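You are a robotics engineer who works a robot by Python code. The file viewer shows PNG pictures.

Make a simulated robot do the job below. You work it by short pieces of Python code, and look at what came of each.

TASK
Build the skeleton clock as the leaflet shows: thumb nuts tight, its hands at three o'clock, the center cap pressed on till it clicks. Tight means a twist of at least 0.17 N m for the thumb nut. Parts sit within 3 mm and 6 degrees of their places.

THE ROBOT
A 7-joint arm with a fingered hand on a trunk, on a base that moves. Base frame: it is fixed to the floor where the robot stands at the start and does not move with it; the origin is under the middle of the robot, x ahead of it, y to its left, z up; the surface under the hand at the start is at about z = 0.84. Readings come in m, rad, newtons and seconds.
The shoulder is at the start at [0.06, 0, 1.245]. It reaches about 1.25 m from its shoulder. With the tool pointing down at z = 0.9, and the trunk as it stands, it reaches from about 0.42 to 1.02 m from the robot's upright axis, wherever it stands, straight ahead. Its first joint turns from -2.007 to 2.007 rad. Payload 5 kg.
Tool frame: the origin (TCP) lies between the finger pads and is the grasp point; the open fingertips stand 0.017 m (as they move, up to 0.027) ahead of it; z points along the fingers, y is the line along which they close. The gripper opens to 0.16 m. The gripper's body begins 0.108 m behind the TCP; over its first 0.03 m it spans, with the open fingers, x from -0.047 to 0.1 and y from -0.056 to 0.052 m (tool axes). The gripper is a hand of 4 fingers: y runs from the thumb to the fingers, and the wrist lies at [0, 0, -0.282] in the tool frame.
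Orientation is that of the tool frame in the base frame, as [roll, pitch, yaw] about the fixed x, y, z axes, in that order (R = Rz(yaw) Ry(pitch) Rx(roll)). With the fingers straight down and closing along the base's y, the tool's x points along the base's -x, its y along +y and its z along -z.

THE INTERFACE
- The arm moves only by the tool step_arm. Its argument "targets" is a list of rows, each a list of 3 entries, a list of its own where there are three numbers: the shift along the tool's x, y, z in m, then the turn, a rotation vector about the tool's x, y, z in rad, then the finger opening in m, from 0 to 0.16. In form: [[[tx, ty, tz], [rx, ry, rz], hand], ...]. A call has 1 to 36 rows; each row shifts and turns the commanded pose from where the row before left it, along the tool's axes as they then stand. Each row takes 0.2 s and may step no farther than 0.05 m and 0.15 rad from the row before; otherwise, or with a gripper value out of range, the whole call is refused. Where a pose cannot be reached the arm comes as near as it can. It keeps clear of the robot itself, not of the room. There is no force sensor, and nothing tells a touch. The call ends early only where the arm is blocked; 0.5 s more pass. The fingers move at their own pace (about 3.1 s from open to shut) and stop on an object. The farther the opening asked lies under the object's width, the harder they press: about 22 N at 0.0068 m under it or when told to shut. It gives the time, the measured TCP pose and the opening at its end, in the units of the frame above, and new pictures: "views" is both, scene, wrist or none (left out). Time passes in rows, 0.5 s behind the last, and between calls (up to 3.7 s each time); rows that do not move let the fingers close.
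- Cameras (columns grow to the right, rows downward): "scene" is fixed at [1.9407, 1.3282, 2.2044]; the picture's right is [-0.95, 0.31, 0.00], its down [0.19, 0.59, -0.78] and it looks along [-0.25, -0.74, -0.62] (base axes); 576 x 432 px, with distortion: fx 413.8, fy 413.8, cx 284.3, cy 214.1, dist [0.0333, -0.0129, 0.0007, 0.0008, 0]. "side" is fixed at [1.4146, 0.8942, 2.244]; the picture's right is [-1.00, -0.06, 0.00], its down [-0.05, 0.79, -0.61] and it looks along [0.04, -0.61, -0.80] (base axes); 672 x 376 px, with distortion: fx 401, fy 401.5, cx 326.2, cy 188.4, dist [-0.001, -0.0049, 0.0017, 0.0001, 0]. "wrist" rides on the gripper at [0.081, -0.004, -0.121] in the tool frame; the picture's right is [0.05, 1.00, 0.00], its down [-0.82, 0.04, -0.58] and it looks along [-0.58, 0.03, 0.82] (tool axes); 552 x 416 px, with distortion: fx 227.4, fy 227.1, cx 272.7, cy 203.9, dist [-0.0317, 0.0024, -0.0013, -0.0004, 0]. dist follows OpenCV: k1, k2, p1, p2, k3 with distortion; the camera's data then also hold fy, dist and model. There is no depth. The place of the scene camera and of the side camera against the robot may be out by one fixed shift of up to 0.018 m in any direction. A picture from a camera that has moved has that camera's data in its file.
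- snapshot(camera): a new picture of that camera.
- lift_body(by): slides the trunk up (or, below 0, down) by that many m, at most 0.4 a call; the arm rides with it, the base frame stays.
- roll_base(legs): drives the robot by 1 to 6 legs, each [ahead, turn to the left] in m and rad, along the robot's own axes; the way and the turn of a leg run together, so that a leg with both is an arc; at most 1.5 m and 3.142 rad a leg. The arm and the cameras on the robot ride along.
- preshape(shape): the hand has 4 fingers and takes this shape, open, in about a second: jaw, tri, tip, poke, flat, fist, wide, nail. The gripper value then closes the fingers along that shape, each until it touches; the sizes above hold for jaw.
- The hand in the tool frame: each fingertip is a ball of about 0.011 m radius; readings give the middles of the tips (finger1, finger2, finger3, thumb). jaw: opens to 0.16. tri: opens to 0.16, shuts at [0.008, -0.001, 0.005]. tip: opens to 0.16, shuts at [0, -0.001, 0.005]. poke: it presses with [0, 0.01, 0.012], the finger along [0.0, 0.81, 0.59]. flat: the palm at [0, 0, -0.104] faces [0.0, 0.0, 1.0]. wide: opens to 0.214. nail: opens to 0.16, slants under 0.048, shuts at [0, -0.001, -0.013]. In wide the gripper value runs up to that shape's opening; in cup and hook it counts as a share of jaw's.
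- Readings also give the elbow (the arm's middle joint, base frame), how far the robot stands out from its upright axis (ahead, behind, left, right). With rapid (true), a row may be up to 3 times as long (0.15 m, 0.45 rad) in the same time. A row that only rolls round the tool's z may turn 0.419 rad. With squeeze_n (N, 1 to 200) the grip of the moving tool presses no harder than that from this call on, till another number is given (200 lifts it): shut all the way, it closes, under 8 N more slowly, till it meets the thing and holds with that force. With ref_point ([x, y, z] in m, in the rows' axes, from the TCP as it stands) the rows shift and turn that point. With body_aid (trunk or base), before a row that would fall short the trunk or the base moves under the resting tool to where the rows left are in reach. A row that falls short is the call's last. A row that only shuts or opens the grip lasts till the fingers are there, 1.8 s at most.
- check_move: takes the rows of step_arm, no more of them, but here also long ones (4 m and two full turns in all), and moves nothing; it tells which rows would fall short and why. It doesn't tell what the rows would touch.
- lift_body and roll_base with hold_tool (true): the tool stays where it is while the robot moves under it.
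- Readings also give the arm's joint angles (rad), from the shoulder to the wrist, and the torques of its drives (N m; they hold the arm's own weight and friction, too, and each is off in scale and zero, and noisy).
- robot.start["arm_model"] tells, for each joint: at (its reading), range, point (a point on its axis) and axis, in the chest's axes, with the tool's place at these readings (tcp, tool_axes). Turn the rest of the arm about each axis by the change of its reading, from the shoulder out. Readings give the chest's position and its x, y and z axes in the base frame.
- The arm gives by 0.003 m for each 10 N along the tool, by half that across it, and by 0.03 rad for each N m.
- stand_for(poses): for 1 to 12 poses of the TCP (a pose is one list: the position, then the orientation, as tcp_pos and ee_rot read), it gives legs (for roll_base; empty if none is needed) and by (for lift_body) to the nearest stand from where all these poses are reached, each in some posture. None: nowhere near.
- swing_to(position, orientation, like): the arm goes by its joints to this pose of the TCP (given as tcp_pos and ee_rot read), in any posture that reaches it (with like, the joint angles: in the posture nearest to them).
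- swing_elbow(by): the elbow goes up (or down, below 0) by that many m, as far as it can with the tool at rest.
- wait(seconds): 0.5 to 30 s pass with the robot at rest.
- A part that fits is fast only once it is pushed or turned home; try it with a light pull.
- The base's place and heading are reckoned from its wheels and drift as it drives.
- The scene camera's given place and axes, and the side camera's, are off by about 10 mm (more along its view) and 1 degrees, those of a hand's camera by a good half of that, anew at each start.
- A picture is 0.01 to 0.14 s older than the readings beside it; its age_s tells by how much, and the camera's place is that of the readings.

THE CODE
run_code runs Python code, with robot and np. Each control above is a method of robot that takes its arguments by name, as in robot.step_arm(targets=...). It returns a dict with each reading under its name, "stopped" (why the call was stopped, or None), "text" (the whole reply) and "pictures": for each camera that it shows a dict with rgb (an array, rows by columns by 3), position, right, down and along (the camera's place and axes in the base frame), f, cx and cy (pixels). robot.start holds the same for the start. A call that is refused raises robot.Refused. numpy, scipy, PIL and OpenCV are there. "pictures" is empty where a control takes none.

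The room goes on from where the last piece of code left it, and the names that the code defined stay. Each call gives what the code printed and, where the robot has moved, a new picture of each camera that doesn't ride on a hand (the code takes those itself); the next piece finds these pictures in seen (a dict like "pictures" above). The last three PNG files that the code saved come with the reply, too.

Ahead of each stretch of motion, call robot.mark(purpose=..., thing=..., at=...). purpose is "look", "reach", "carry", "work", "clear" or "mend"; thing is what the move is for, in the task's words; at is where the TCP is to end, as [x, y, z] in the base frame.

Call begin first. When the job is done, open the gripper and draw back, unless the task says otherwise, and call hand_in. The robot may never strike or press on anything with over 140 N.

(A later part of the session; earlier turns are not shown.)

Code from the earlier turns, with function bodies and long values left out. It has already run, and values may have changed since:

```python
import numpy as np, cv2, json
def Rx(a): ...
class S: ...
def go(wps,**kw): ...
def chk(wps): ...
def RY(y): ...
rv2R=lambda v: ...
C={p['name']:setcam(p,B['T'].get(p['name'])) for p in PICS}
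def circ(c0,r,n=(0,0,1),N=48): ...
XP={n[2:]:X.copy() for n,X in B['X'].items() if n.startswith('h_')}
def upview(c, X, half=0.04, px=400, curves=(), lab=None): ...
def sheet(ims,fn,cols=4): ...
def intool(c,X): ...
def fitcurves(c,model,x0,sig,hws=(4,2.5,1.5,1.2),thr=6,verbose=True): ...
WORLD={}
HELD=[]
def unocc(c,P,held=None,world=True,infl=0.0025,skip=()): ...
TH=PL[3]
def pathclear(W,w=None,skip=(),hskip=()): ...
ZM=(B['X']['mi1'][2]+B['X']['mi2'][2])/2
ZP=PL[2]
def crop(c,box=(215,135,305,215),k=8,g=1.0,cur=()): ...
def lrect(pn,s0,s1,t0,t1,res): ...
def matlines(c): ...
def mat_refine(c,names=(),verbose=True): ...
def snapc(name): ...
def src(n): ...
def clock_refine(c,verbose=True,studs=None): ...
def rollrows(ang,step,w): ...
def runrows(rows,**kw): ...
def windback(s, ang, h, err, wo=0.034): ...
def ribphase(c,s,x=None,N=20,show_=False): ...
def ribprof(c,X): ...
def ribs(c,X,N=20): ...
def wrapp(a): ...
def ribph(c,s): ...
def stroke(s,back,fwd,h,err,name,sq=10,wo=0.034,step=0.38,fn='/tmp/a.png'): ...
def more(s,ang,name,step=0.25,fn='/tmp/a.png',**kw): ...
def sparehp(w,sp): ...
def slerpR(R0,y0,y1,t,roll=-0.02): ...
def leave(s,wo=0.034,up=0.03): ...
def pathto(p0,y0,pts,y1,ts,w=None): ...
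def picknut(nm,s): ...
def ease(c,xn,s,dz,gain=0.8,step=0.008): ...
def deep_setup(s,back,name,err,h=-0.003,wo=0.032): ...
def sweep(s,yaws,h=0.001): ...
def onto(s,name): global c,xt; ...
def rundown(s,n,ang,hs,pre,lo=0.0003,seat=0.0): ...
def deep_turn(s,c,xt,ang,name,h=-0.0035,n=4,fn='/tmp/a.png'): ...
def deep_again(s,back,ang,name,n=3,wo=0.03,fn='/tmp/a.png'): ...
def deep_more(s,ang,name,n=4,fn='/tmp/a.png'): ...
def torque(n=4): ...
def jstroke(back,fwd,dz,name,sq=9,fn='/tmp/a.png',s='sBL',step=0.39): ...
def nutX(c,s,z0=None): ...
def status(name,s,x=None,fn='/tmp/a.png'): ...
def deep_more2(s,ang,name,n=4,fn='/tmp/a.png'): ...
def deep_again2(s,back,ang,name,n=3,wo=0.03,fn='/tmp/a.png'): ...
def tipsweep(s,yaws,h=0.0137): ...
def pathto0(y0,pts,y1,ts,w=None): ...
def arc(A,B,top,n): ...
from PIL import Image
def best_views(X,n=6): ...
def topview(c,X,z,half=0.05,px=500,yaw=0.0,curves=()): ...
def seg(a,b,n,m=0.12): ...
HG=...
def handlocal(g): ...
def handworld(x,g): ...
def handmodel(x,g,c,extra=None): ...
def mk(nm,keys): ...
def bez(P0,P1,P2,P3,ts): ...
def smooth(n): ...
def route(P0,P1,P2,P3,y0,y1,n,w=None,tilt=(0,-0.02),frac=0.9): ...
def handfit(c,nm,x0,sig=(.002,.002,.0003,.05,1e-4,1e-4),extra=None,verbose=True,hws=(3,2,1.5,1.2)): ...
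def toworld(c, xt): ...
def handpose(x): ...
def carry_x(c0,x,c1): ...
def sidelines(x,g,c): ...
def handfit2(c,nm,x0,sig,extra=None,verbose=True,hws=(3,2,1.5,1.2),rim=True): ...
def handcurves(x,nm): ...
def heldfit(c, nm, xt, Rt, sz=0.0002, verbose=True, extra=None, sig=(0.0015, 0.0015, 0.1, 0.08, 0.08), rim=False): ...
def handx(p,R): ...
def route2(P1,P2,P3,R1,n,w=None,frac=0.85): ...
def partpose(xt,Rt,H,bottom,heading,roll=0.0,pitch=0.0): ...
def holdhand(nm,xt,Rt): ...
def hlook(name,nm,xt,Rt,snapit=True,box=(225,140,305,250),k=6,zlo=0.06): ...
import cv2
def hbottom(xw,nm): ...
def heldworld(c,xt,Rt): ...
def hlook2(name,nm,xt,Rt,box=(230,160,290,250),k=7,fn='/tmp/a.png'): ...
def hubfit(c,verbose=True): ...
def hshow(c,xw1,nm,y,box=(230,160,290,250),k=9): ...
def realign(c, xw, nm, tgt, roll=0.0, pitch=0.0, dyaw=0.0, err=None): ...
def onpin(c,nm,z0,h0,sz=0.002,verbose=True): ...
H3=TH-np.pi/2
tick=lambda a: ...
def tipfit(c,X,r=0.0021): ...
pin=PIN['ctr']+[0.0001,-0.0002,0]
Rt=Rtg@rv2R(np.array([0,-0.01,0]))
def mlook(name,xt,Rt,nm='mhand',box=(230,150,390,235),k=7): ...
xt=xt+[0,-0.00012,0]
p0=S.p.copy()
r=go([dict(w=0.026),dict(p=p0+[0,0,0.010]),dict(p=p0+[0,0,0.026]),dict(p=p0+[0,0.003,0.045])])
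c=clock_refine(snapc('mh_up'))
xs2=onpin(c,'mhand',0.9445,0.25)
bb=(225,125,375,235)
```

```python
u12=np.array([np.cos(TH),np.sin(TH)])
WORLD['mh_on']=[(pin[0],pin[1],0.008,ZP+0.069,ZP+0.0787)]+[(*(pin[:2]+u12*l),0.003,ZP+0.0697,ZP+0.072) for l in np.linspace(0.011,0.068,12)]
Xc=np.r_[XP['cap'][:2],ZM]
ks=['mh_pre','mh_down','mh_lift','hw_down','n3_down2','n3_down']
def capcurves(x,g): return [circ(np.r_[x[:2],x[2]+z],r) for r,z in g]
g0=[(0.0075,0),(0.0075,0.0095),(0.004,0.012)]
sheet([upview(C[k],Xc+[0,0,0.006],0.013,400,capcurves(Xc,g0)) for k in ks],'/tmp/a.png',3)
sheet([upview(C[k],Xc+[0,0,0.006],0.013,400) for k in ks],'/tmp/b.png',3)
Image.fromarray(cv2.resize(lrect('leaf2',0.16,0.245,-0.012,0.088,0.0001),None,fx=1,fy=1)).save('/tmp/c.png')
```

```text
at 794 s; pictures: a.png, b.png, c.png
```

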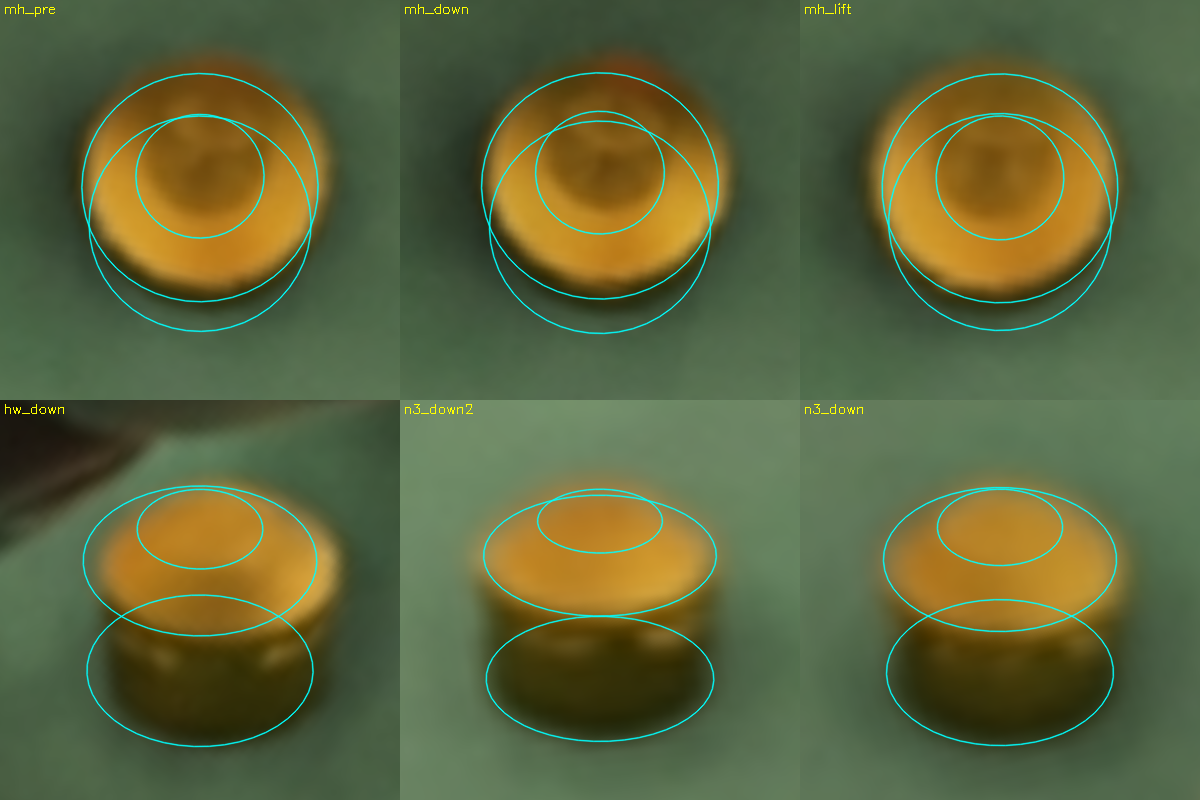

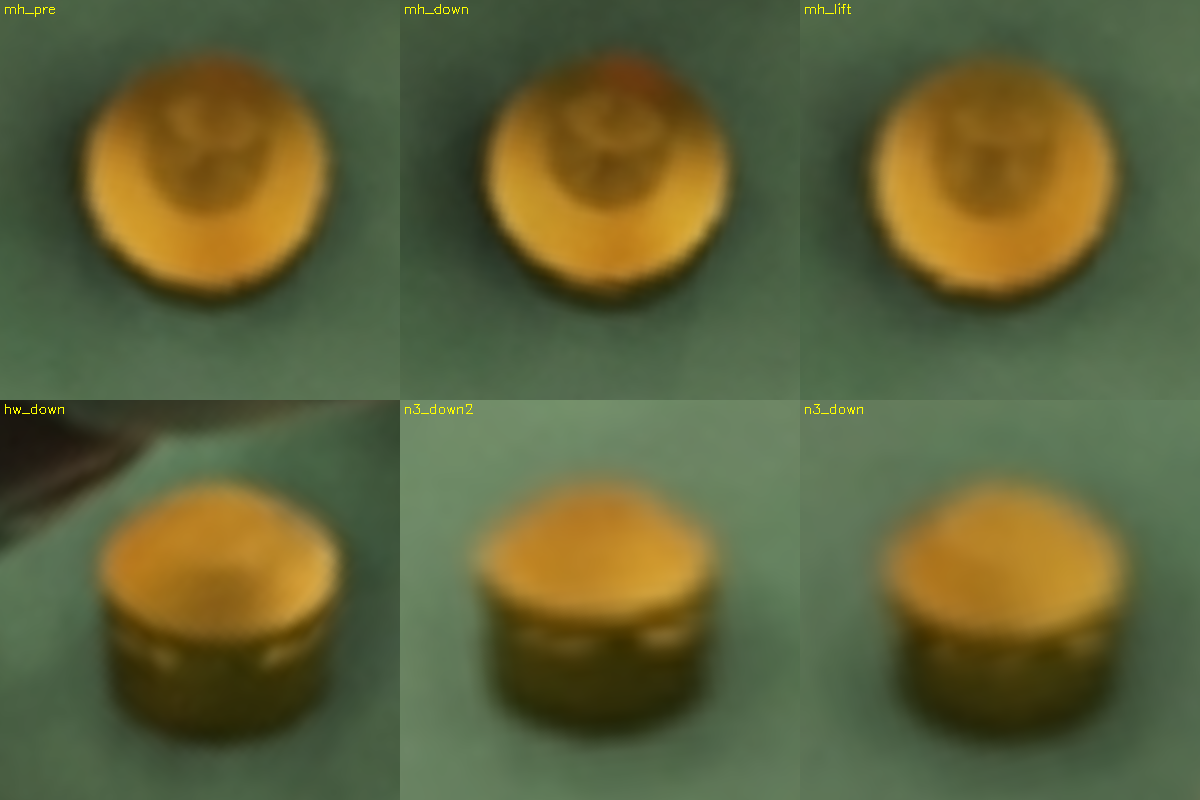

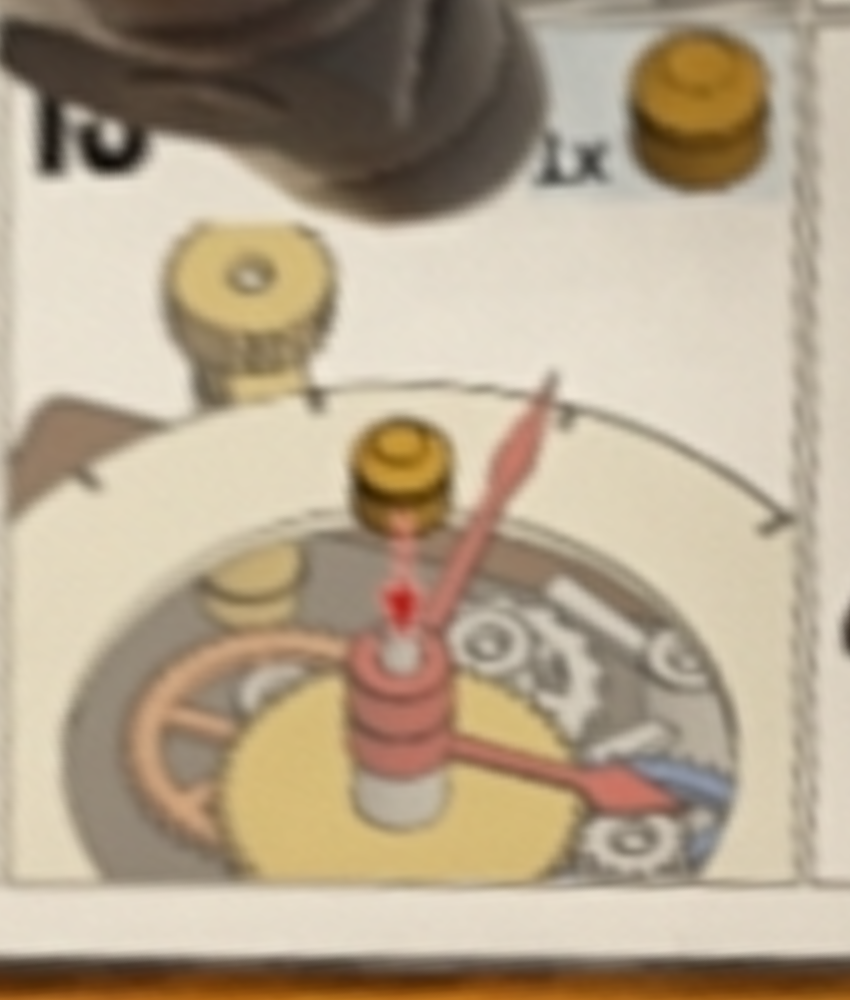

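```python
def capmodel(y,c):
    x,y_,zr,rr,rb,zt,rt=y; d=c['position']-np.r_[x,y_,ZM]; dh=d[:2]/np.linalg.norm(d[:2]); steep=np.linalg.norm(d[:2])/d[2]<0.5
    Pr=circ([x,y_,ZM+zr],rr,N=48); f=((Pr[:,:2]-[x,y_])@dh)/rr
    Pb=circ([x,y_,ZM],rb,N=48); fb=((Pb[:,:2]-[x,y_])@dh)/rb
    Pt=circ([x,y_,ZM+zt],rt,N=24); ft=((Pt[:,:2]-[x,y_])@dh)/rt
    out=[(Pr,(1,0.3,-0.3),(f>-0.3)|steep),(Pb,(-0.5,-1,-1),(fb>0.3))]
    out.append((Pt,(-1,-0.8,-0.2),(ft>-0.2)) if steep else (Pt,(1,0.1,-0.5),(ft<-0.6)&(np.linalg.norm(d[:2])/d[2]>1.3)))
    return out
ks=['mh_pre','mh_down','mh_lift','hw_down','n3_down2','n3_down','n3_pre2','hw_pre']
yc=fitcurves([C[k] for k in ks],capmodel,[0.8862,0.1228,0.009,0.008,0.0075,0.0125,0.004],[.001,.001,.001,.0005,.0005,.001,.0005],hws=(3,2,1.5,1.2),thr=4)
CG=[(yc[4],0),(yc[3],yc[2]),(yc[6],yc[5])]; Xc=np.r_[yc[:2],ZM]
sheet([upview(C[k],Xc+[0,0,0.006],0.013,300,capcurves(Xc,CG)) for k in ks],'/tmp/a.png',4)
```

```text
fit [0.886  0.1228 0.0098 0.0075 0.007  0.013  0.0037] sd [0.     0.     0.0001 0.     0.     0.0001 0.0001] n [49, 18, 14, 49, 19, 14, 49, 16, 13, 29, 21, 0, 29, 21, 7, 29, 21, 0, 29, 21, 7, 29, 21, 0] med px 0.28
at 794 s; pictures: a.png
```

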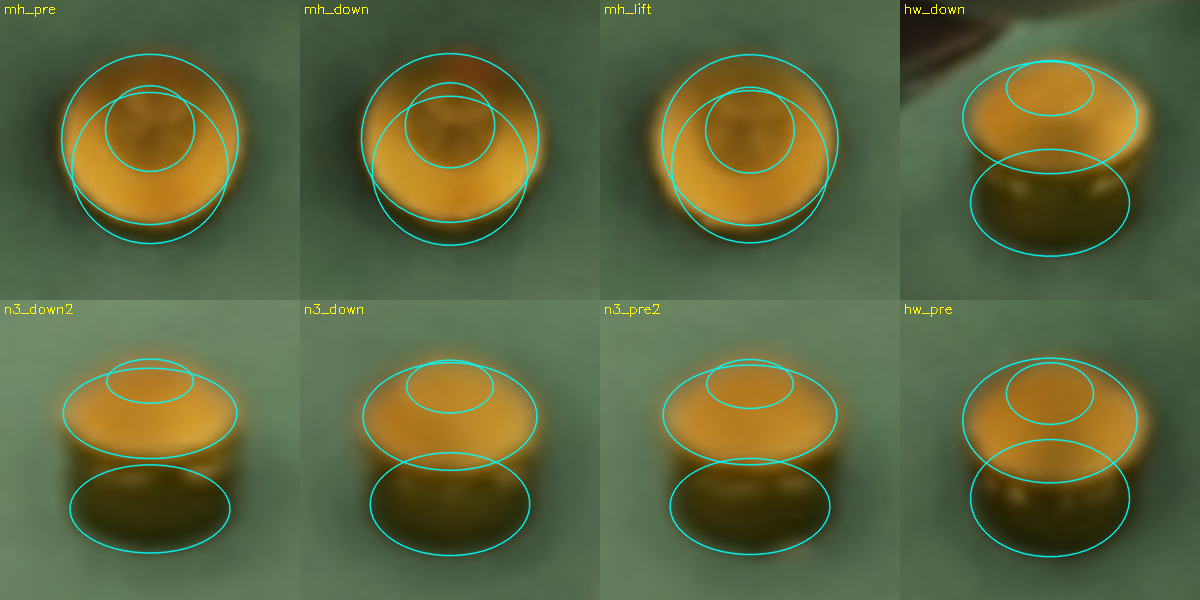

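```python
RC=RY(-1.32)@Rx(-0.07); WORLD['cap']=[(Xc[0],Xc[1],0.0075,ZM,ZM+0.013)]
p1=Xc+[0,0,0.0098]-RC@[0,-0.0018,0.013]-np.array([-0.0002,0.002,-0.0005]); p1=np.r_[Xc[:2],ZM+0.026]-RC@[0,-0.0018,0]-np.array([-0.0002,0.002,-0.0005])
W=route2(S.p+[0.005,0.08,0.03],p1+[0,-0.02,0.12],p1,RC,12,w=0.026)
print(pathclear(W)); rr=chk(W); print([np.round(np.array(l[0])[[0,-1]],3) for l in matlines(C['mh_pre'])])
```

```text
[ 0.838 -0.164  0.99 ] (35.0, 'pin_ctr', 'tnail') 
[ 0.84  -0.144  0.994] (42.3, 'pin_ctr', 'tnail') 
[ 0.844 -0.117  0.997] (57.0, 'pin_ctr', 'th0') 
[ 0.85  -0.083  0.998] (64.6, 'snut_sTL', 'fnail') 
[ 0.857 -0.045  0.995] (72.4, 'snut_sTL', 'f20') 
[ 0.864 -0.006  0.987] (89.1, 'snut_sTL', 'f20') 
[0.872 0.032 0.974] (110.1, 'dial', 'th0') 
[0.878 0.064 0.957] (107.1, 'cap', 'fnail') 
[0.883 0.089 0.937] (79.8, 'cap', 'fnail') 
[0.886 0.107 0.915] (55.2, 'cap', 'tnail') 
[0.888 0.117 0.894] (32.6, 'cap', 'tnail') 
[0.888 0.121 0.876] (15.7, 'cap', 'tnail') 
15.7
every row is in reach
fingertips at the last pose, as now bent (base frame): [[0.997, 0.182, 0.897], [0.909, 0.128, 0.889], [1.007, 0.122, 0.89], [0.862, 0.115, 0.888]]
[array([[0.481, 0.362, 0.849],
       [0.862, 0.452, 0.849]]), array([[0.883, 0.442, 0.849],
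       [0.986, 0.006, 0.849]]), array([[ 0.978, -0.017,  0.849],
       [ 0.597, -0.107,  0.849]]), array([[ 0.576, -0.097,  0.849],
       [ 0.473,  0.339,  0.849]])]
at 794 s; pictures: scene, side
```

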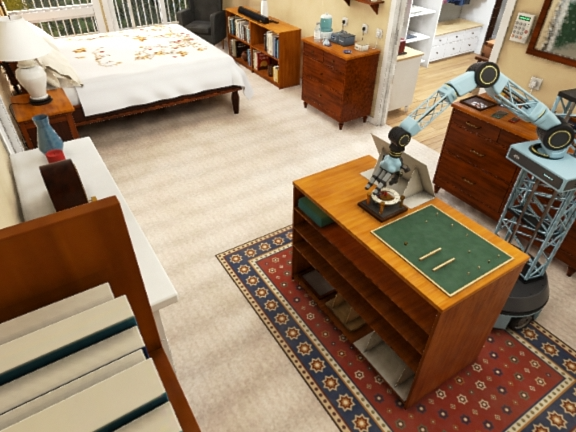

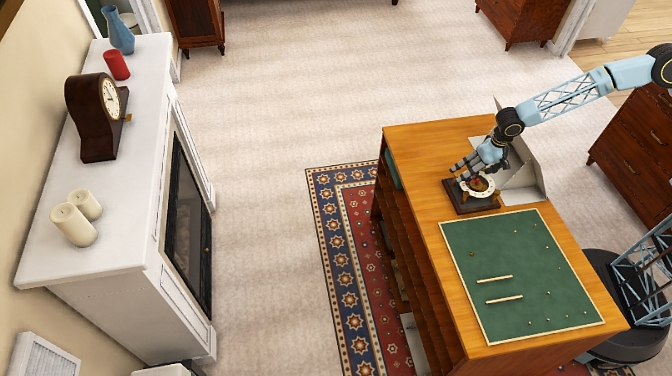

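```python
robot.mark(purpose='reach',thing='center cap',at=[float(Xc[0]),float(Xc[1]),float(ZM+0.005)])
r=go(W); print(r['fingertips'])
c=mat_refine(snapc('cap_pre'))
ZR,RR_,ZT,RT_=0.0098,0.0075,0.013,0.0037
def capcur(x):
    R=rv2R(np.array([x[3],x[4],0.])); return [x[:3]+circ([0,0,z],r_)@R.T for r_,z in ((0.0072,0),(RR_,ZR),(RT_,ZT))]
def capm(x,c,base=True):
    Pb,Pr,Pt=capcur(x); d=c['position']-x[:3]; dh=d/np.linalg.norm(d[:2]); dh[2]=0
    f=lambda P_:((P_-P_[:-1].mean(0))@dh)/np.linalg.norm(P_[0]-P_[:-1].mean(0)); u=lambda P_:unocc(c,P_,held=[],world=False,infl=0.001)
    return [(Pr,'edge',u(Pr)),(Pb,'edge',u(Pb)&(f(Pb)>0.3)&base)]
def capfit(c,x0,sig=(.002,.002,.00005,1e-4,1e-4),base=True,verbose=True): return fitcurves(c,lambda x:capm(x,c,base),x0,sig,hws=(2.5,1.5,1.2),thr=4,verbose=verbose)
xc=capfit(c,np.r_[Xc,0,0]); print('foot in tool',np.round(intool(c,xc[:3])*1e3,1),'tcp above mat',(c['T'][0][2]-ZM)*1e3)
bc=(230,155,295,225); sheet([crop(c,bc,9,1.2,capcur(xc)),crop(c,bc,9,1.2)],'/tmp/a.png',2)
```

```text
t 796.6 tcp [0.8874, 0.1222, 0.8735] err mm [-0.5  1.  -2.3] rot [ 0.001 -0.     0.002] w 0.0257 stop None
[[0.0307, 0.1223, -0.013], [-0.0001, 0.0234, -0.0116], [-0.0305, 0.1259, -0.0151], [-0.0001, -0.0262, -0.0134]]
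refine [-1.1  -0.75  0.14] [-1.   0.3  0.9] pts {} lines [0, 15, 17, 0] med 0.27
fit [0.8859 0.1224 0.8492 0.     0.    ] sd [0.     0.0001 0.0001 0.0001 0.0001] n [49, 21] med px 0.09
foot in tool [-0.2 -2.3 24.3] tcp above mat 24.427319851950458
at 797 s; pictures: scene, side, a.png
```

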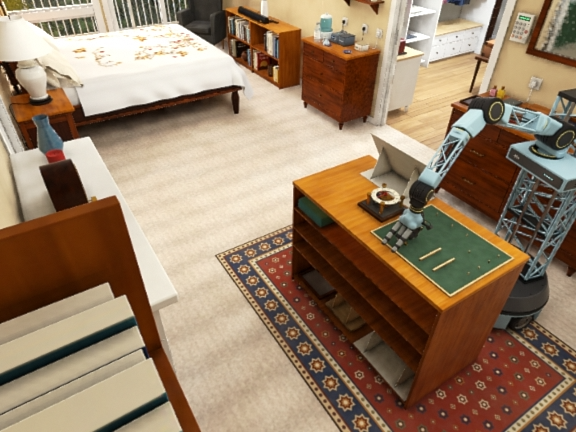

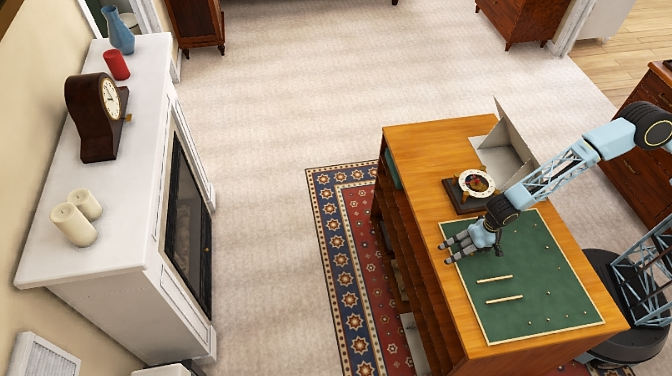

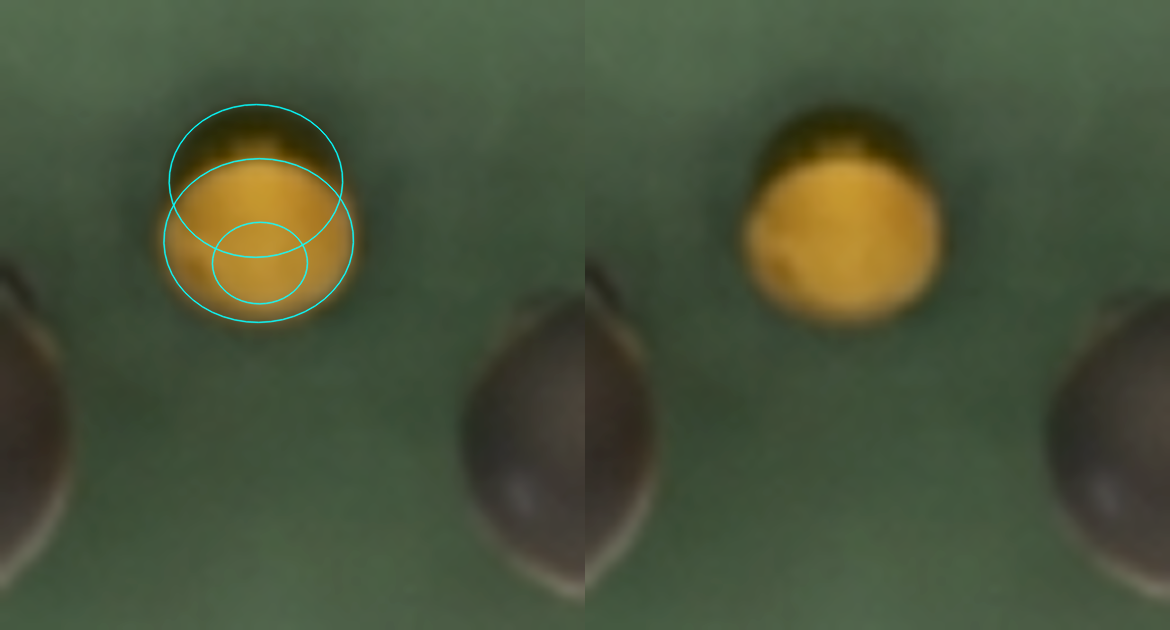

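```python
tgt=xc[:3]-S.R@[0,-0.0023,0.005]; p1=S.p+(tgt-c['T'][0]); p1=p1+0.4*((c['T'][0]-S.p)-np.array([-0.0005,0.0016,-0.0008]))
r=go([dict(p=p1+[0,0,0.006]),dict(p=p1)])
c=mat_refine(snapc('cap_down')); xc=capfit(c,xc); print('foot in tool',np.round(intool(c,xc[:3])*1e3,1),'tcp above mat',(c['T'][0][2]-ZM)*1e3)
bc=(230,165,295,235); sheet([crop(c,bc,9,1.2,capcur(xc)),crop(c,bc,9,1.2)],'/tmp/a.png',2)
```

```text
t 797.5 tcp [0.8894, 0.1225, 0.8554] err mm [ 0.5  1.2 -0.6] rot [ 0.001 -0.     0.002] w 0.0257 stop None
refine [-0.81 -0.28 -0.31] [-0.7  0.1  1. ] pts {} lines [0, 16, 14, 0] med 0.22
fit [0.8856 0.1226 0.8492 0.     0.    ] sd [0.     0.0001 0.0001 0.0001 0.0001] n [49, 19] med px 0.11
foot in tool [ 0.4 -3.3  6. ] tcp above mat 6.187137239922258
at 797 s; pictures: scene, side, a.png
```

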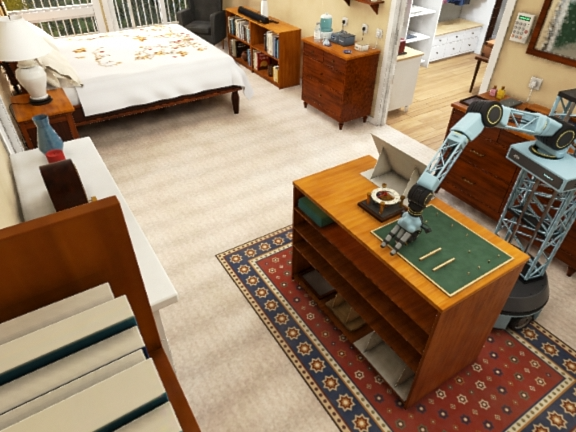

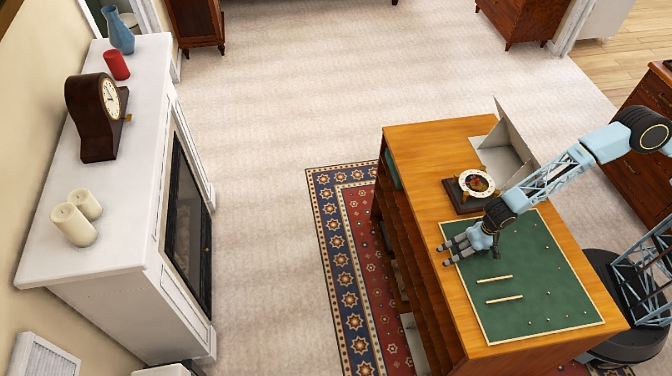

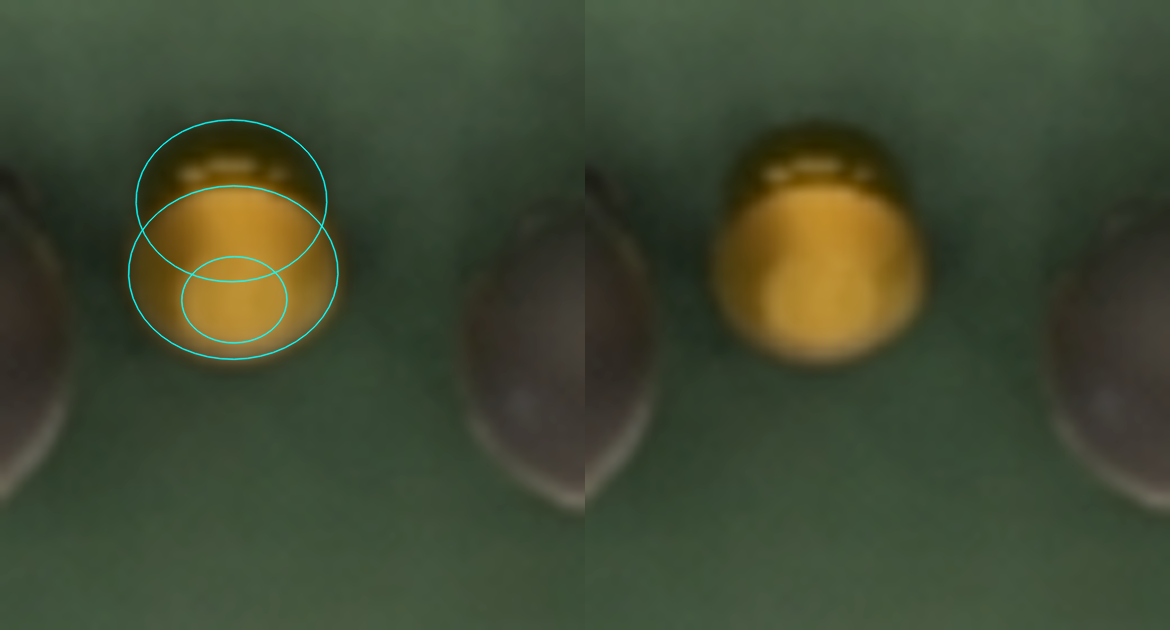

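```python
r=runrows([[[0.0003,-0.0009,0.0010],[0,0,0],0.0]]+[[[0,0,0],[0,0,0],0.0]]*3,squeeze_n=5); print(r['fingertips'])
c=mat_refine(snapc('cap_grip')); xc=capfit(c,xc); print('foot in tool',np.round(intool(c,xc[:3])*1e3,1),'tcp above mat',(c['T'][0][2]-ZM)*1e3,c['width'])
sheet([crop(c,bc,9,1.4,capcur(xc)),crop(c,bc,9,1.4)],'/tmp/a.png',2)
```

```text
t 798.9 tcp [0.888, 0.1227, 0.8542] err mm [-0.   1.3 -0.7] rot [ 0.002 -0.002  0.002] w 0.0083 stop None
[[0.0306, 0.1141, -0.0055], [0.0003, 0.0131, -0.0118], [-0.0301, 0.1187, -0.0095], [0.0004, -0.0179, -0.0142]]
refine [-1.02 -0.54 -0.08] [-0.8  0.2  0.8] pts {} lines [0, 15, 14, 0] med 0.22
fit [0.8852 0.1224 0.8492 0.     0.    ] sd [0.0001 0.0001 0.0001 0.0001 0.0001] n [23, 19] med px 0.15
foot in tool [ 0.1 -2.3  5.3] tcp above mat 5.454102901209401 0.0083
at 799 s; pictures: scene, side, a.png
```

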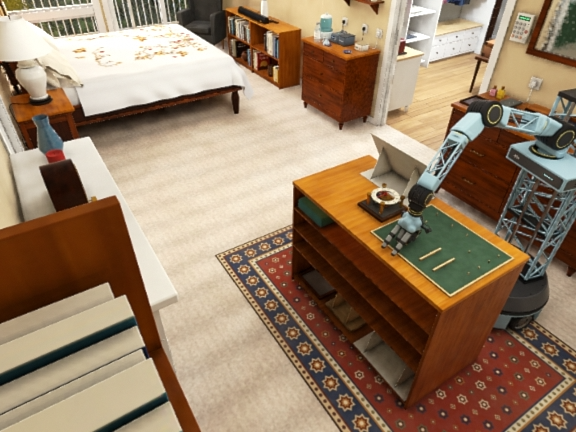

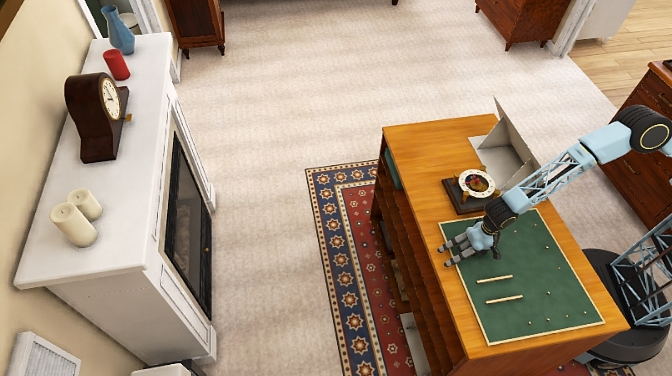

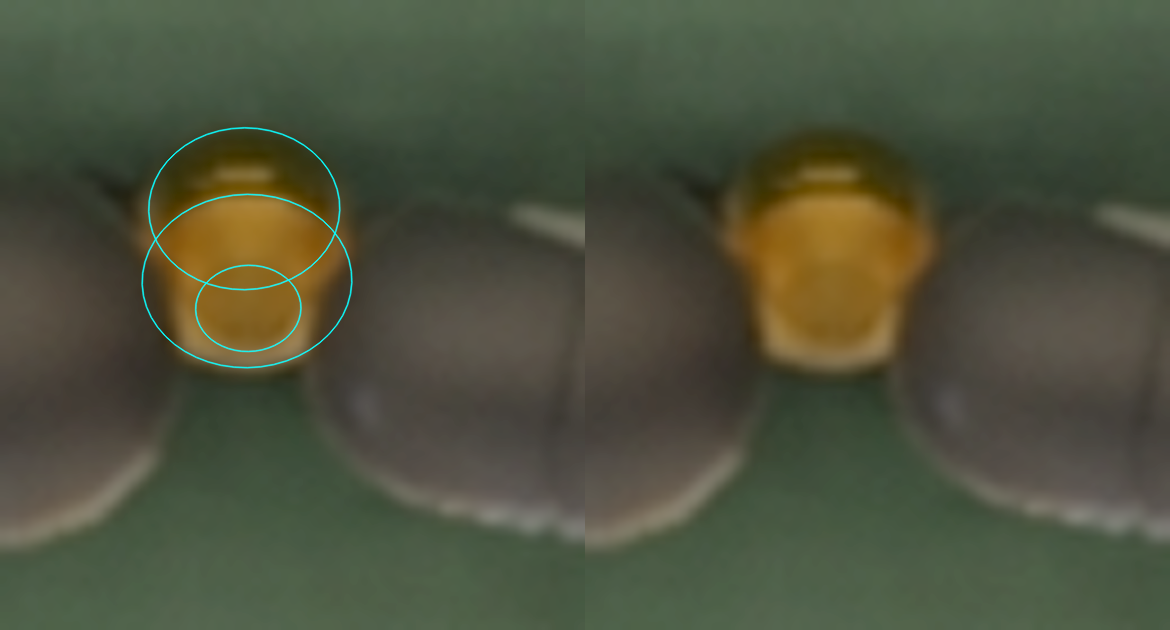

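```python
robot.mark(purpose='carry',thing='center cap',at=[float(pin[0]),float(pin[1]),float(pin[2]+0.005)])
r=go([dict(n=2),dict(p=S.p+[0,0,0.032],step=0.008)]); print(r['fingertips'])
WORLD.pop('cap',None); cgp=C['cap_grip']; ft=intool(cgp,xc[:3]); ax_t=cgp['T'][1].T@np.array([0,0,1.])
c1=mat_refine(snapc('cap_lift'))
def capworld(c,ft,ax_t): p,R=c['T']; a_=R@ax_t; v=np.cross([0,0,1.],a_); return np.r_[p+R@ft,v[:2]]
def capheld(c,ft,ax_t,sz=0.00005,st=0.08,verbose=True,base=True):
    p,R=c['T']
    def X(y): a_=ax_t+np.r_[y[3:5],0]; return capworld(c,y[:3],a_/np.linalg.norm(a_))
    y=fitcurves(c,lambda y:capm(X(y),c,base),np.r_[ft,0,0],[.0015,.0015,sz,st,st],hws=(2.5,1.5,1.2),thr=4,verbose=False)
    a_=ax_t+np.r_[y[3:5],0]; a_/=np.linalg.norm(a_)
    if verbose: print(c['name'],'foot in tool',np.round(y[:3]*1e3,2),'rim centre',np.round((y[:3]+a_*ZR)*1e3,2),'axis change',np.round(y[3:5],3),'n',[int(d[4].sum()) for d in fitcurves.D])
    return y[:3],a_
capheld(cgp,ft,ax_t); f1,a1=capheld(c1,ft,ax_t)
sheet([crop(cgp,bc,7,1.4,capcur(xc)),crop(c1,bc,7,1.4,capcur(capworld(c1,ft,ax_t))),crop(c1,bc,7,1.4)],'/tmp/a.png',3)
```

```text
t 800.6 tcp [0.8886, 0.1207, 0.8875] err mm [ 0.6 -0.7  0.6] rot [ 0.002 -0.002  0.002] w 0.0069 stop None
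[[0.0299, 0.1061, 0.0004], [0.0003, 0.0131, -0.0118], [-0.0298, 0.1012, 0.0022], [0.0004, -0.0179, -0.0142]]
refine [-1.06 -0.28 -0.42] [-0.5  0.2  0.9] pts {} lines [0, 14, 19, 0] med 0.31
cap_grip foot in tool [ 0.14 -2.39  5.3 ] rim centre [ 0.11 -1.56 -4.46] axis change [-0.003  0.013] n [23, 19]
cap_lift foot in tool [ 0.32 -2.44  5.31] rim centre [ 0.4  -1.7  -4.46] axis change [0.009 0.003] n [21, 19]
at 801 s; pictures: scene, side, a.png
```

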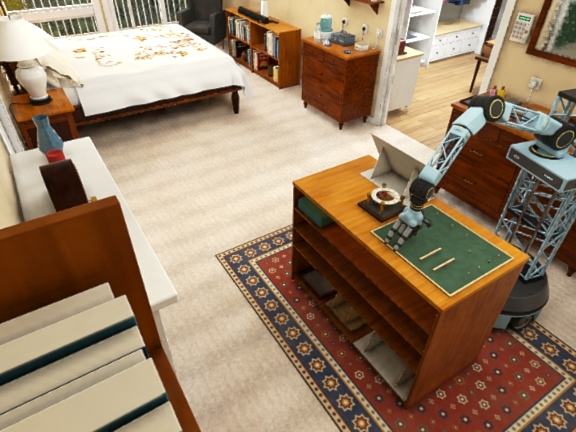

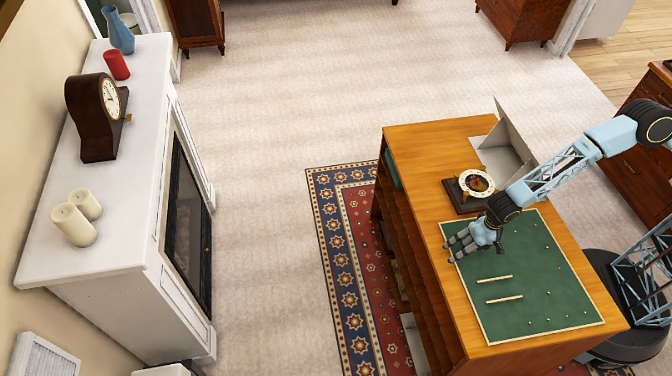

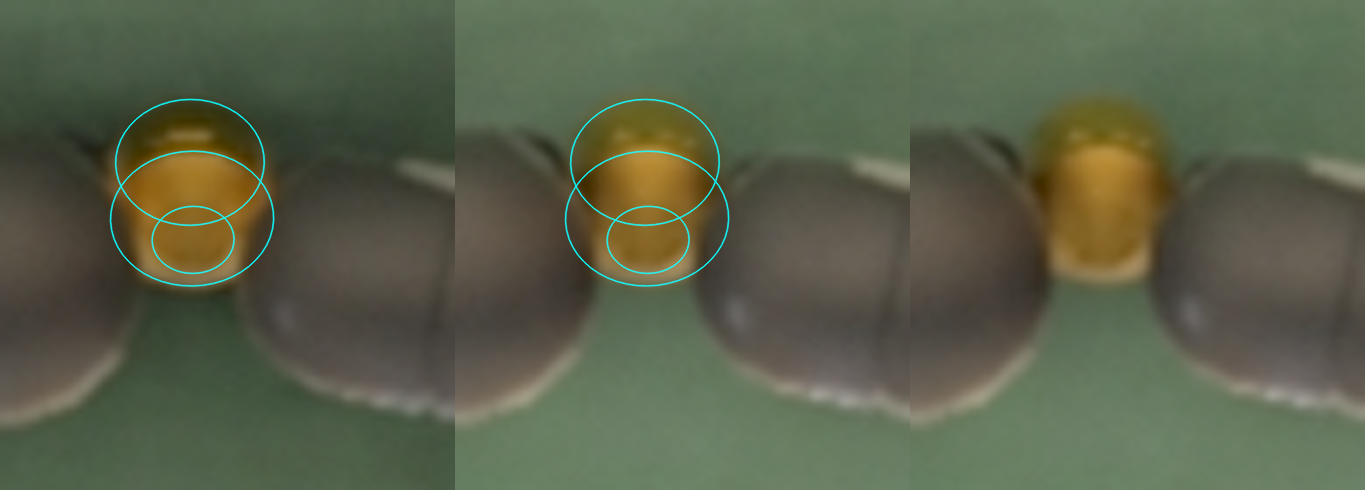

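```python
ft=np.array([0.00005,-0.00245,0.00575]); HELD[:]=[(0,-0.002,0.0075,-0.0072,0.00575)]
R1=S.R.copy(); p1=pin+[0,0,0.012]-R1@ft-np.array([0.0002,0.0017,-0.0001])
W=route2(S.p+[0,0,0.13],p1+[0.012,0.09,0.075],p1,R1,16)
wc=pathclear(W,w=0.007); print(wc)
if wc>8:
    r=go(W); print(r['fingertips'])
    def clook(name,ft,box=(230,150,295,235),k=9):
        c=clock_refine(snapc(name)); x=capworld(c,ft,ax_t)
        print('if unmoved: foot-pin mm',np.round((x[:3]-pin)*1e3,2),'above plate',round((x[2]-ZP)*1e3,1),'tilt',np.round(x[3:],3),'true-cmd',np.round((c['T'][0]-S.p)*1e3,1),'w',c['width'])
        cur=capcur(x)+[circ(pin,0.002),circ(np.r_[pin[:2],ZP+0.0787],0.008)]
        sheet([crop(c,box,k,1.3,cur),crop(c,box,k,1.3)],'/tmp/a.png',2); return c,x
    c,x=clook('cap_hover',ft); capheld(c,ft,ax_t)
```

```text
[0.888 0.121 0.901] (105.5, 'sticks', 'f10') (110.3, 'sticks', 'held')
[0.887 0.117 0.918] (113.0, 'sticks', 'f10') (116.8, 'sticks', 'held')
[0.886 0.11  0.936] (124.3, 'sticks', 'f10') (128.5, 'sticks', 'held')
[0.884 0.098 0.954] (139.2, 'sticks', 'f10') (145.2, 'sticks', 'held')
[0.881 0.081 0.971] (157.3, 'sticks', 'f10') (166.0, 'sticks', 'held')
[0.877 0.059 0.985] (157.3, 'snut_sTL', 'th0') (158.6, 'snut_sTL', 'held')
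[0.872 0.033 0.997] (140.8, 'snut_sTL', 'th0') (138.8, 'snut_sTL', 'held')
[0.867 0.004 1.006] (123.4, 'snut_sTL', 'th0') (118.3, 'snut_sTL', 'held')
[ 0.862 -0.027  1.011] (106.4, 'snut_sTL', 'f20') (99.2, 'snut_sTL', 'held')
[ 0.856 -0.057  1.012] (90.5, 'snut_sTL', 'f20') (83.7, 'snut_sTL', 'held')
[ 0.851 -0.087  1.009] (79.0, 'snut_sTL', 'f20') (73.5, 'snut_sTL', 'held')
[ 0.847 -0.114  1.004] (71.6, 'snut_sTL', 'f20') (67.6, 'snut_sTL', 'held')
[ 0.843 -0.137  0.996] (53.8, 'pin_ctr', 'th0') (48.5, 'pin_ctr', 'held')
[ 0.841 -0.156  0.988] (37.2, 'pin_ctr', 'tnail') (30.5, 'pin_ctr', 'held')
[ 0.838 -0.17   0.979] (24.9, 'pin_ctr', 'tnail') (18.6, 'pin_ctr', 'held')
[ 0.837 -0.181  0.971] (17.2, 'pin_ctr', 'tnail') (11.3, 'pin_ctr', 'held')
11.3
t 804.3 tcp [0.8379, -0.1814, 0.9713] err mm [ 1.  -0.6  0.3] rot [ 0.002 -0.002  0.002] w 0.0069 stop None
[[0.0299, 0.1061, 0.0004], [0.0003, 0.0131, -0.0118], [-0.0298, 0.1012, 0.0022], [0.0004, -0.0179, -0.0142]]
refine [ 0.18  0.15 -0.3 ] [-0.3  0.3  0.5] pts {} lines [41, 18, 38, 5, 0, 0] med 0.35
if unmoved: foot-pin mm [ 0.95 -1.39 12.41] above plate 100.2 tilt [0. 0.] true-cmd [1.1 0.3 0.3] w 0.0069
cap_hover foot in tool [ 0.35 -2.19  5.75] rim centre [ 0.21 -1.57 -4.03] axis change [-0.014 -0.009] n [22, 19]
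at 804 s; pictures: scene, side, a.png
```

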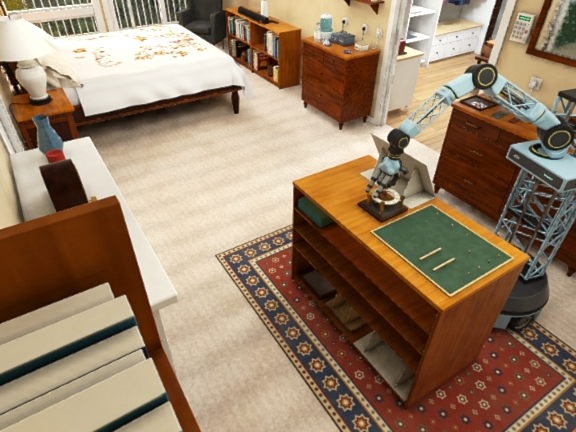

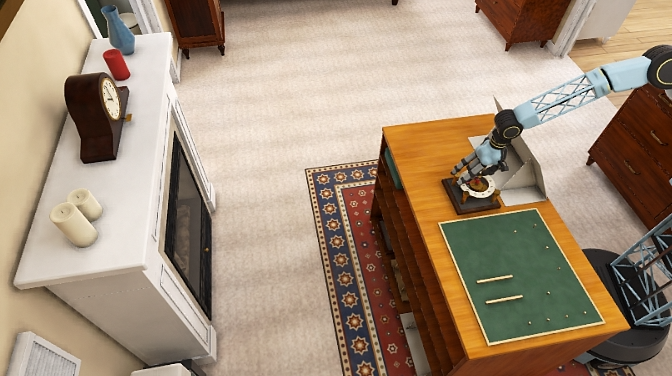

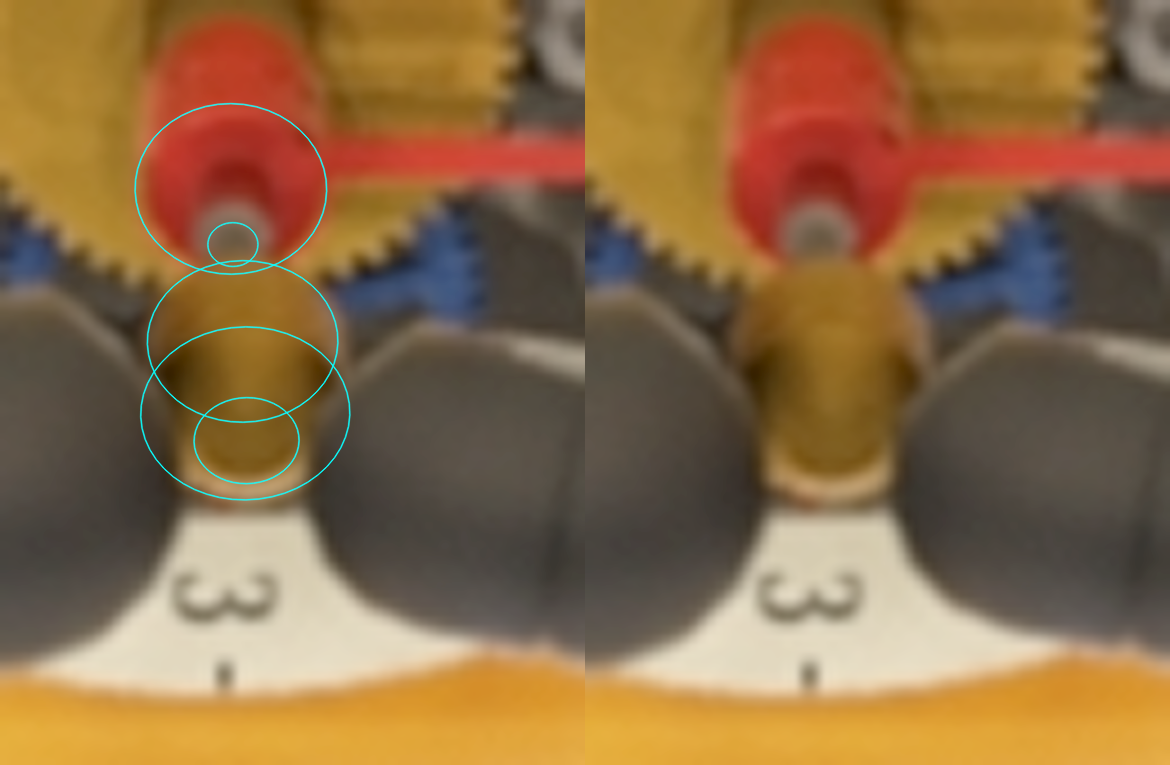

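```python
ft=np.array([0.0001,-0.00235,0.00575])
d=np.array([-0.0006,0.0008,-0.0102])
r=go([dict(p=S.p+d*[1,1,0.6]),dict(p=S.p+d)]); c,x=clook('cap_low',ft)
```

```text
t 805.1 tcp [0.8375, -0.1799, 0.9606] err mm [ 1.2  0.1 -0.2] rot [ 0.002 -0.002  0.002] w 0.0069 stop None
refine [-0.22 -0.11  0.08] [-1.3  0.3  0.3] pts {} lines [43, 18, 39, 6, 0, 0] med 0.36
if unmoved: foot-pin mm [ 0.45 -0.3   1.69] above plate 89.5 tilt [0. 0.] true-cmd [ 1.2  0.5 -0.2] w 0.0069
at 805 s; pictures: scene, side, a.png
```

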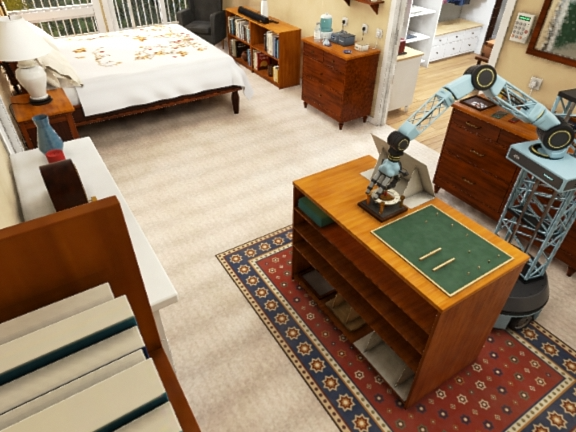

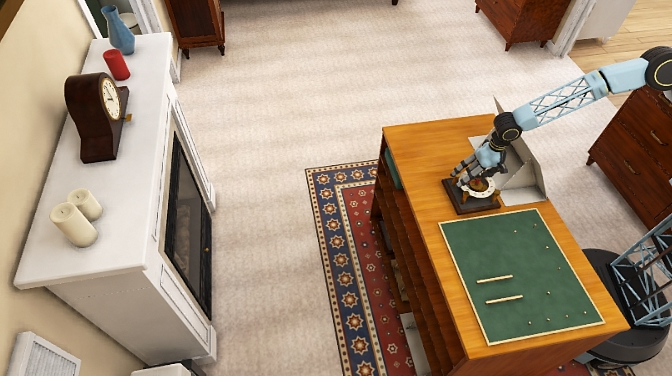

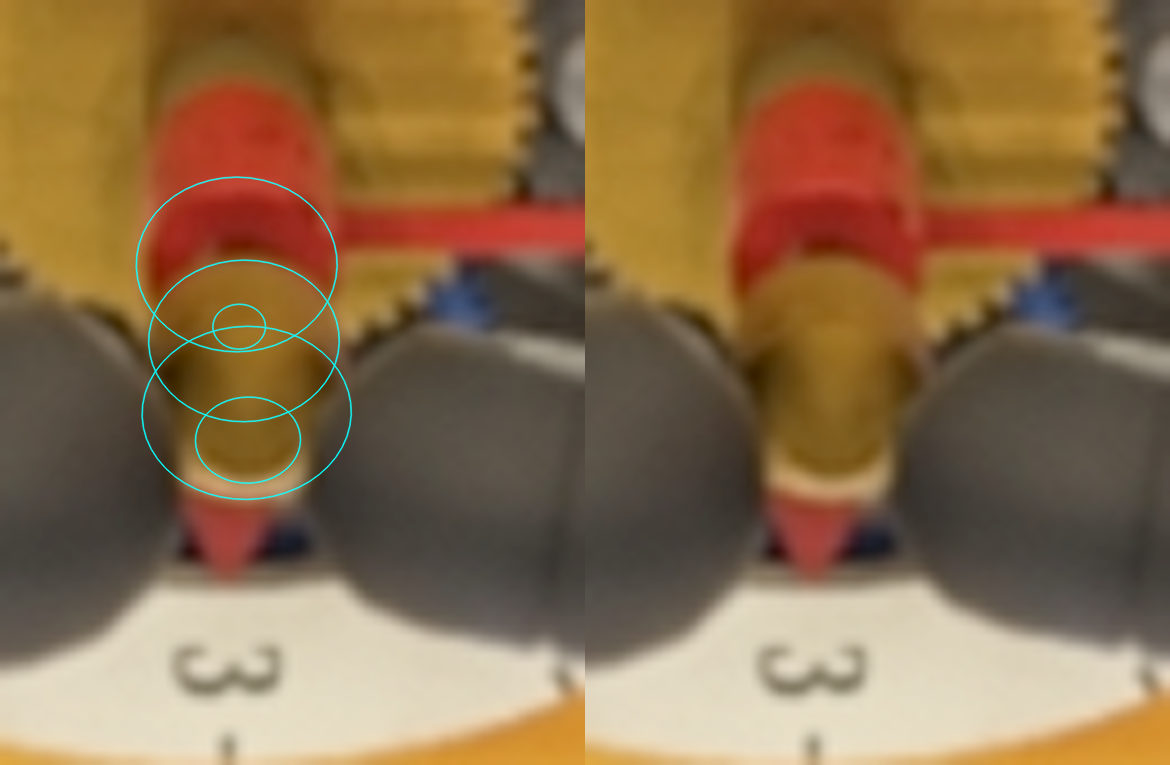

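```python
p0=S.p.copy()
r=go([dict(p=p0+[-0.0002,0.0001,-0.003]),dict(p=p0+[-0.0002,0.0001,-0.006])]); print(r['joint torques']); c,x=clook('cap_in',ft); capheld(c,ft,ax_t)
```

```text
t 805.8 tcp [0.8377, -0.179, 0.9548] err mm [ 1.6  0.9 -0. ] rot [ 0.002 -0.002  0.002] w 0.0069 stop None
[-1.69, -32.75, 7.12, -4.98, -0.14, -0.32, 0.0]
refine [-0.28 -0.82  0.38] [-1.2  0.5  0.8] pts {} lines [42, 18, 39, 6, 0, 0] med 0.42
if unmoved: foot-pin mm [ 0.03  0.39 -3.4 ] above plate 84.4 tilt [-0.  0.] true-cmd [0.9 1.1 0.7] w 0.0069
cap_in foot in tool [ 0.48 -2.48  5.75] rim centre [ 0.25 -1.63 -4.01] axis change [-0.022  0.014] n [22, 19]
at 806 s; pictures: scene, side, a.png
```

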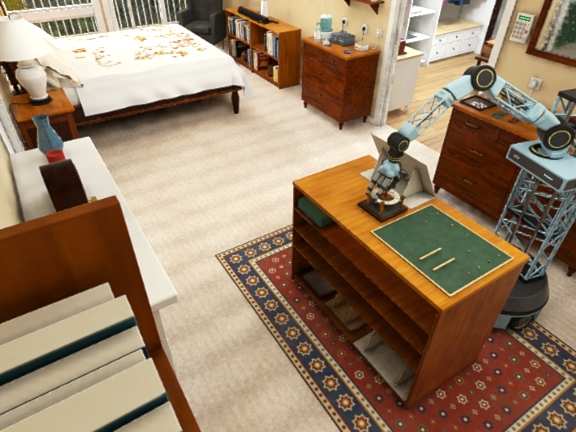

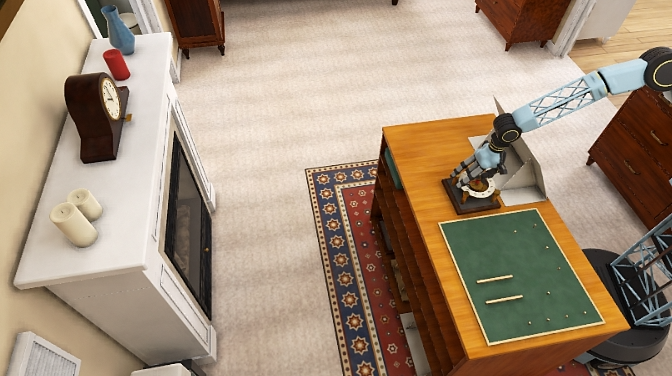

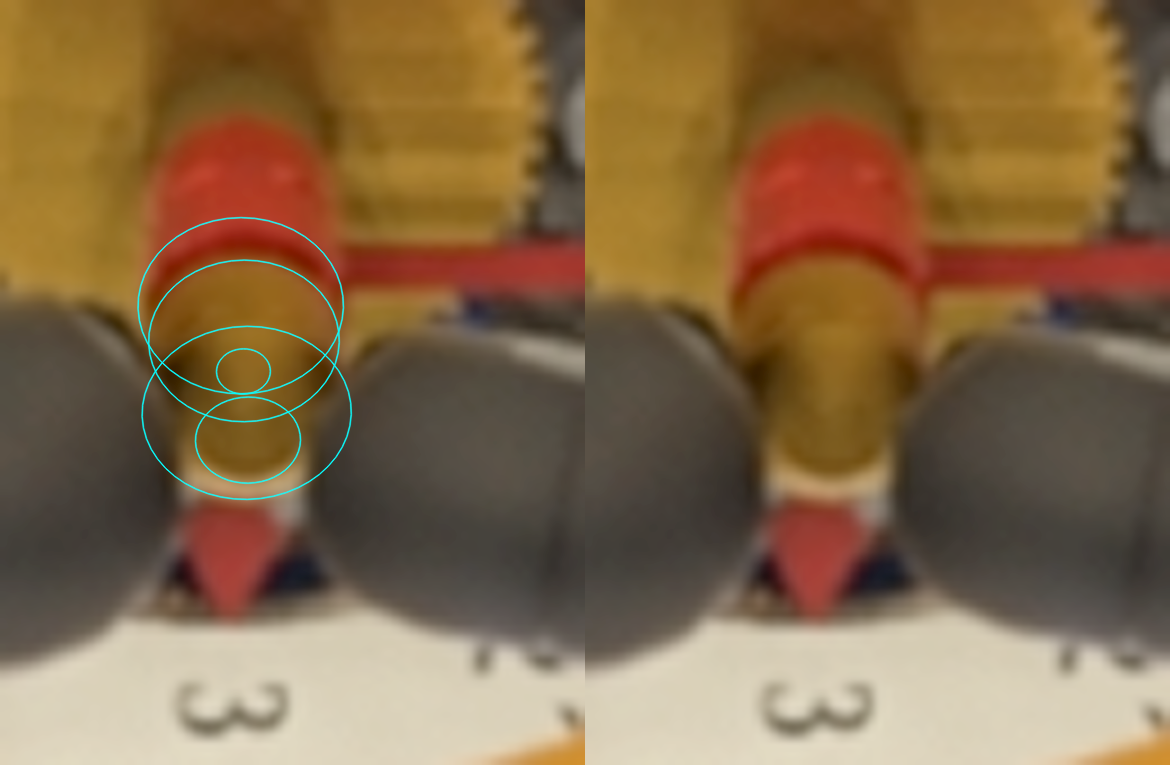

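```python
robot.mark(purpose='work',thing='center cap (press on)',at=[float(S.p[0]),float(S.p[1]),float(S.p[2]-0.005)])
p0=S.p.copy()
r=go([dict(p=p0+[0,0,-0.0025]),dict(p=p0+[0,0,-0.005])]); print(r['joint torques']); c,x=clook('cap_p1',ft); capheld(c,ft,ax_t)
```

```text
t 806.4 tcp [0.8378, -0.1794, 0.9525] err mm [1.7 0.5 2.7] rot [ 0.002 -0.002  0.002] w 0.007 stop None
[-3.51, -30.73, 6.42, -3.93, -0.01, -0.39, 0.01]
refine [-0.9  -0.07 -0.03] [-0.9  0.5  0.3] pts {} lines [43, 18, 39, 6, 0, 0] med 0.41
if unmoved: foot-pin mm [ 0.05  0.7  -6.3 ] above plate 81.5 tilt [-0.001  0.   ] true-cmd [1.  1.4 2.8] w 0.007
cap_p1 foot in tool [ 0.16 -2.3   5.75] rim centre [ 0.05 -1.62 -4.03] axis change [-0.011 -0.002] n [21, 19]
at 806 s; pictures: scene, side, a.png
```

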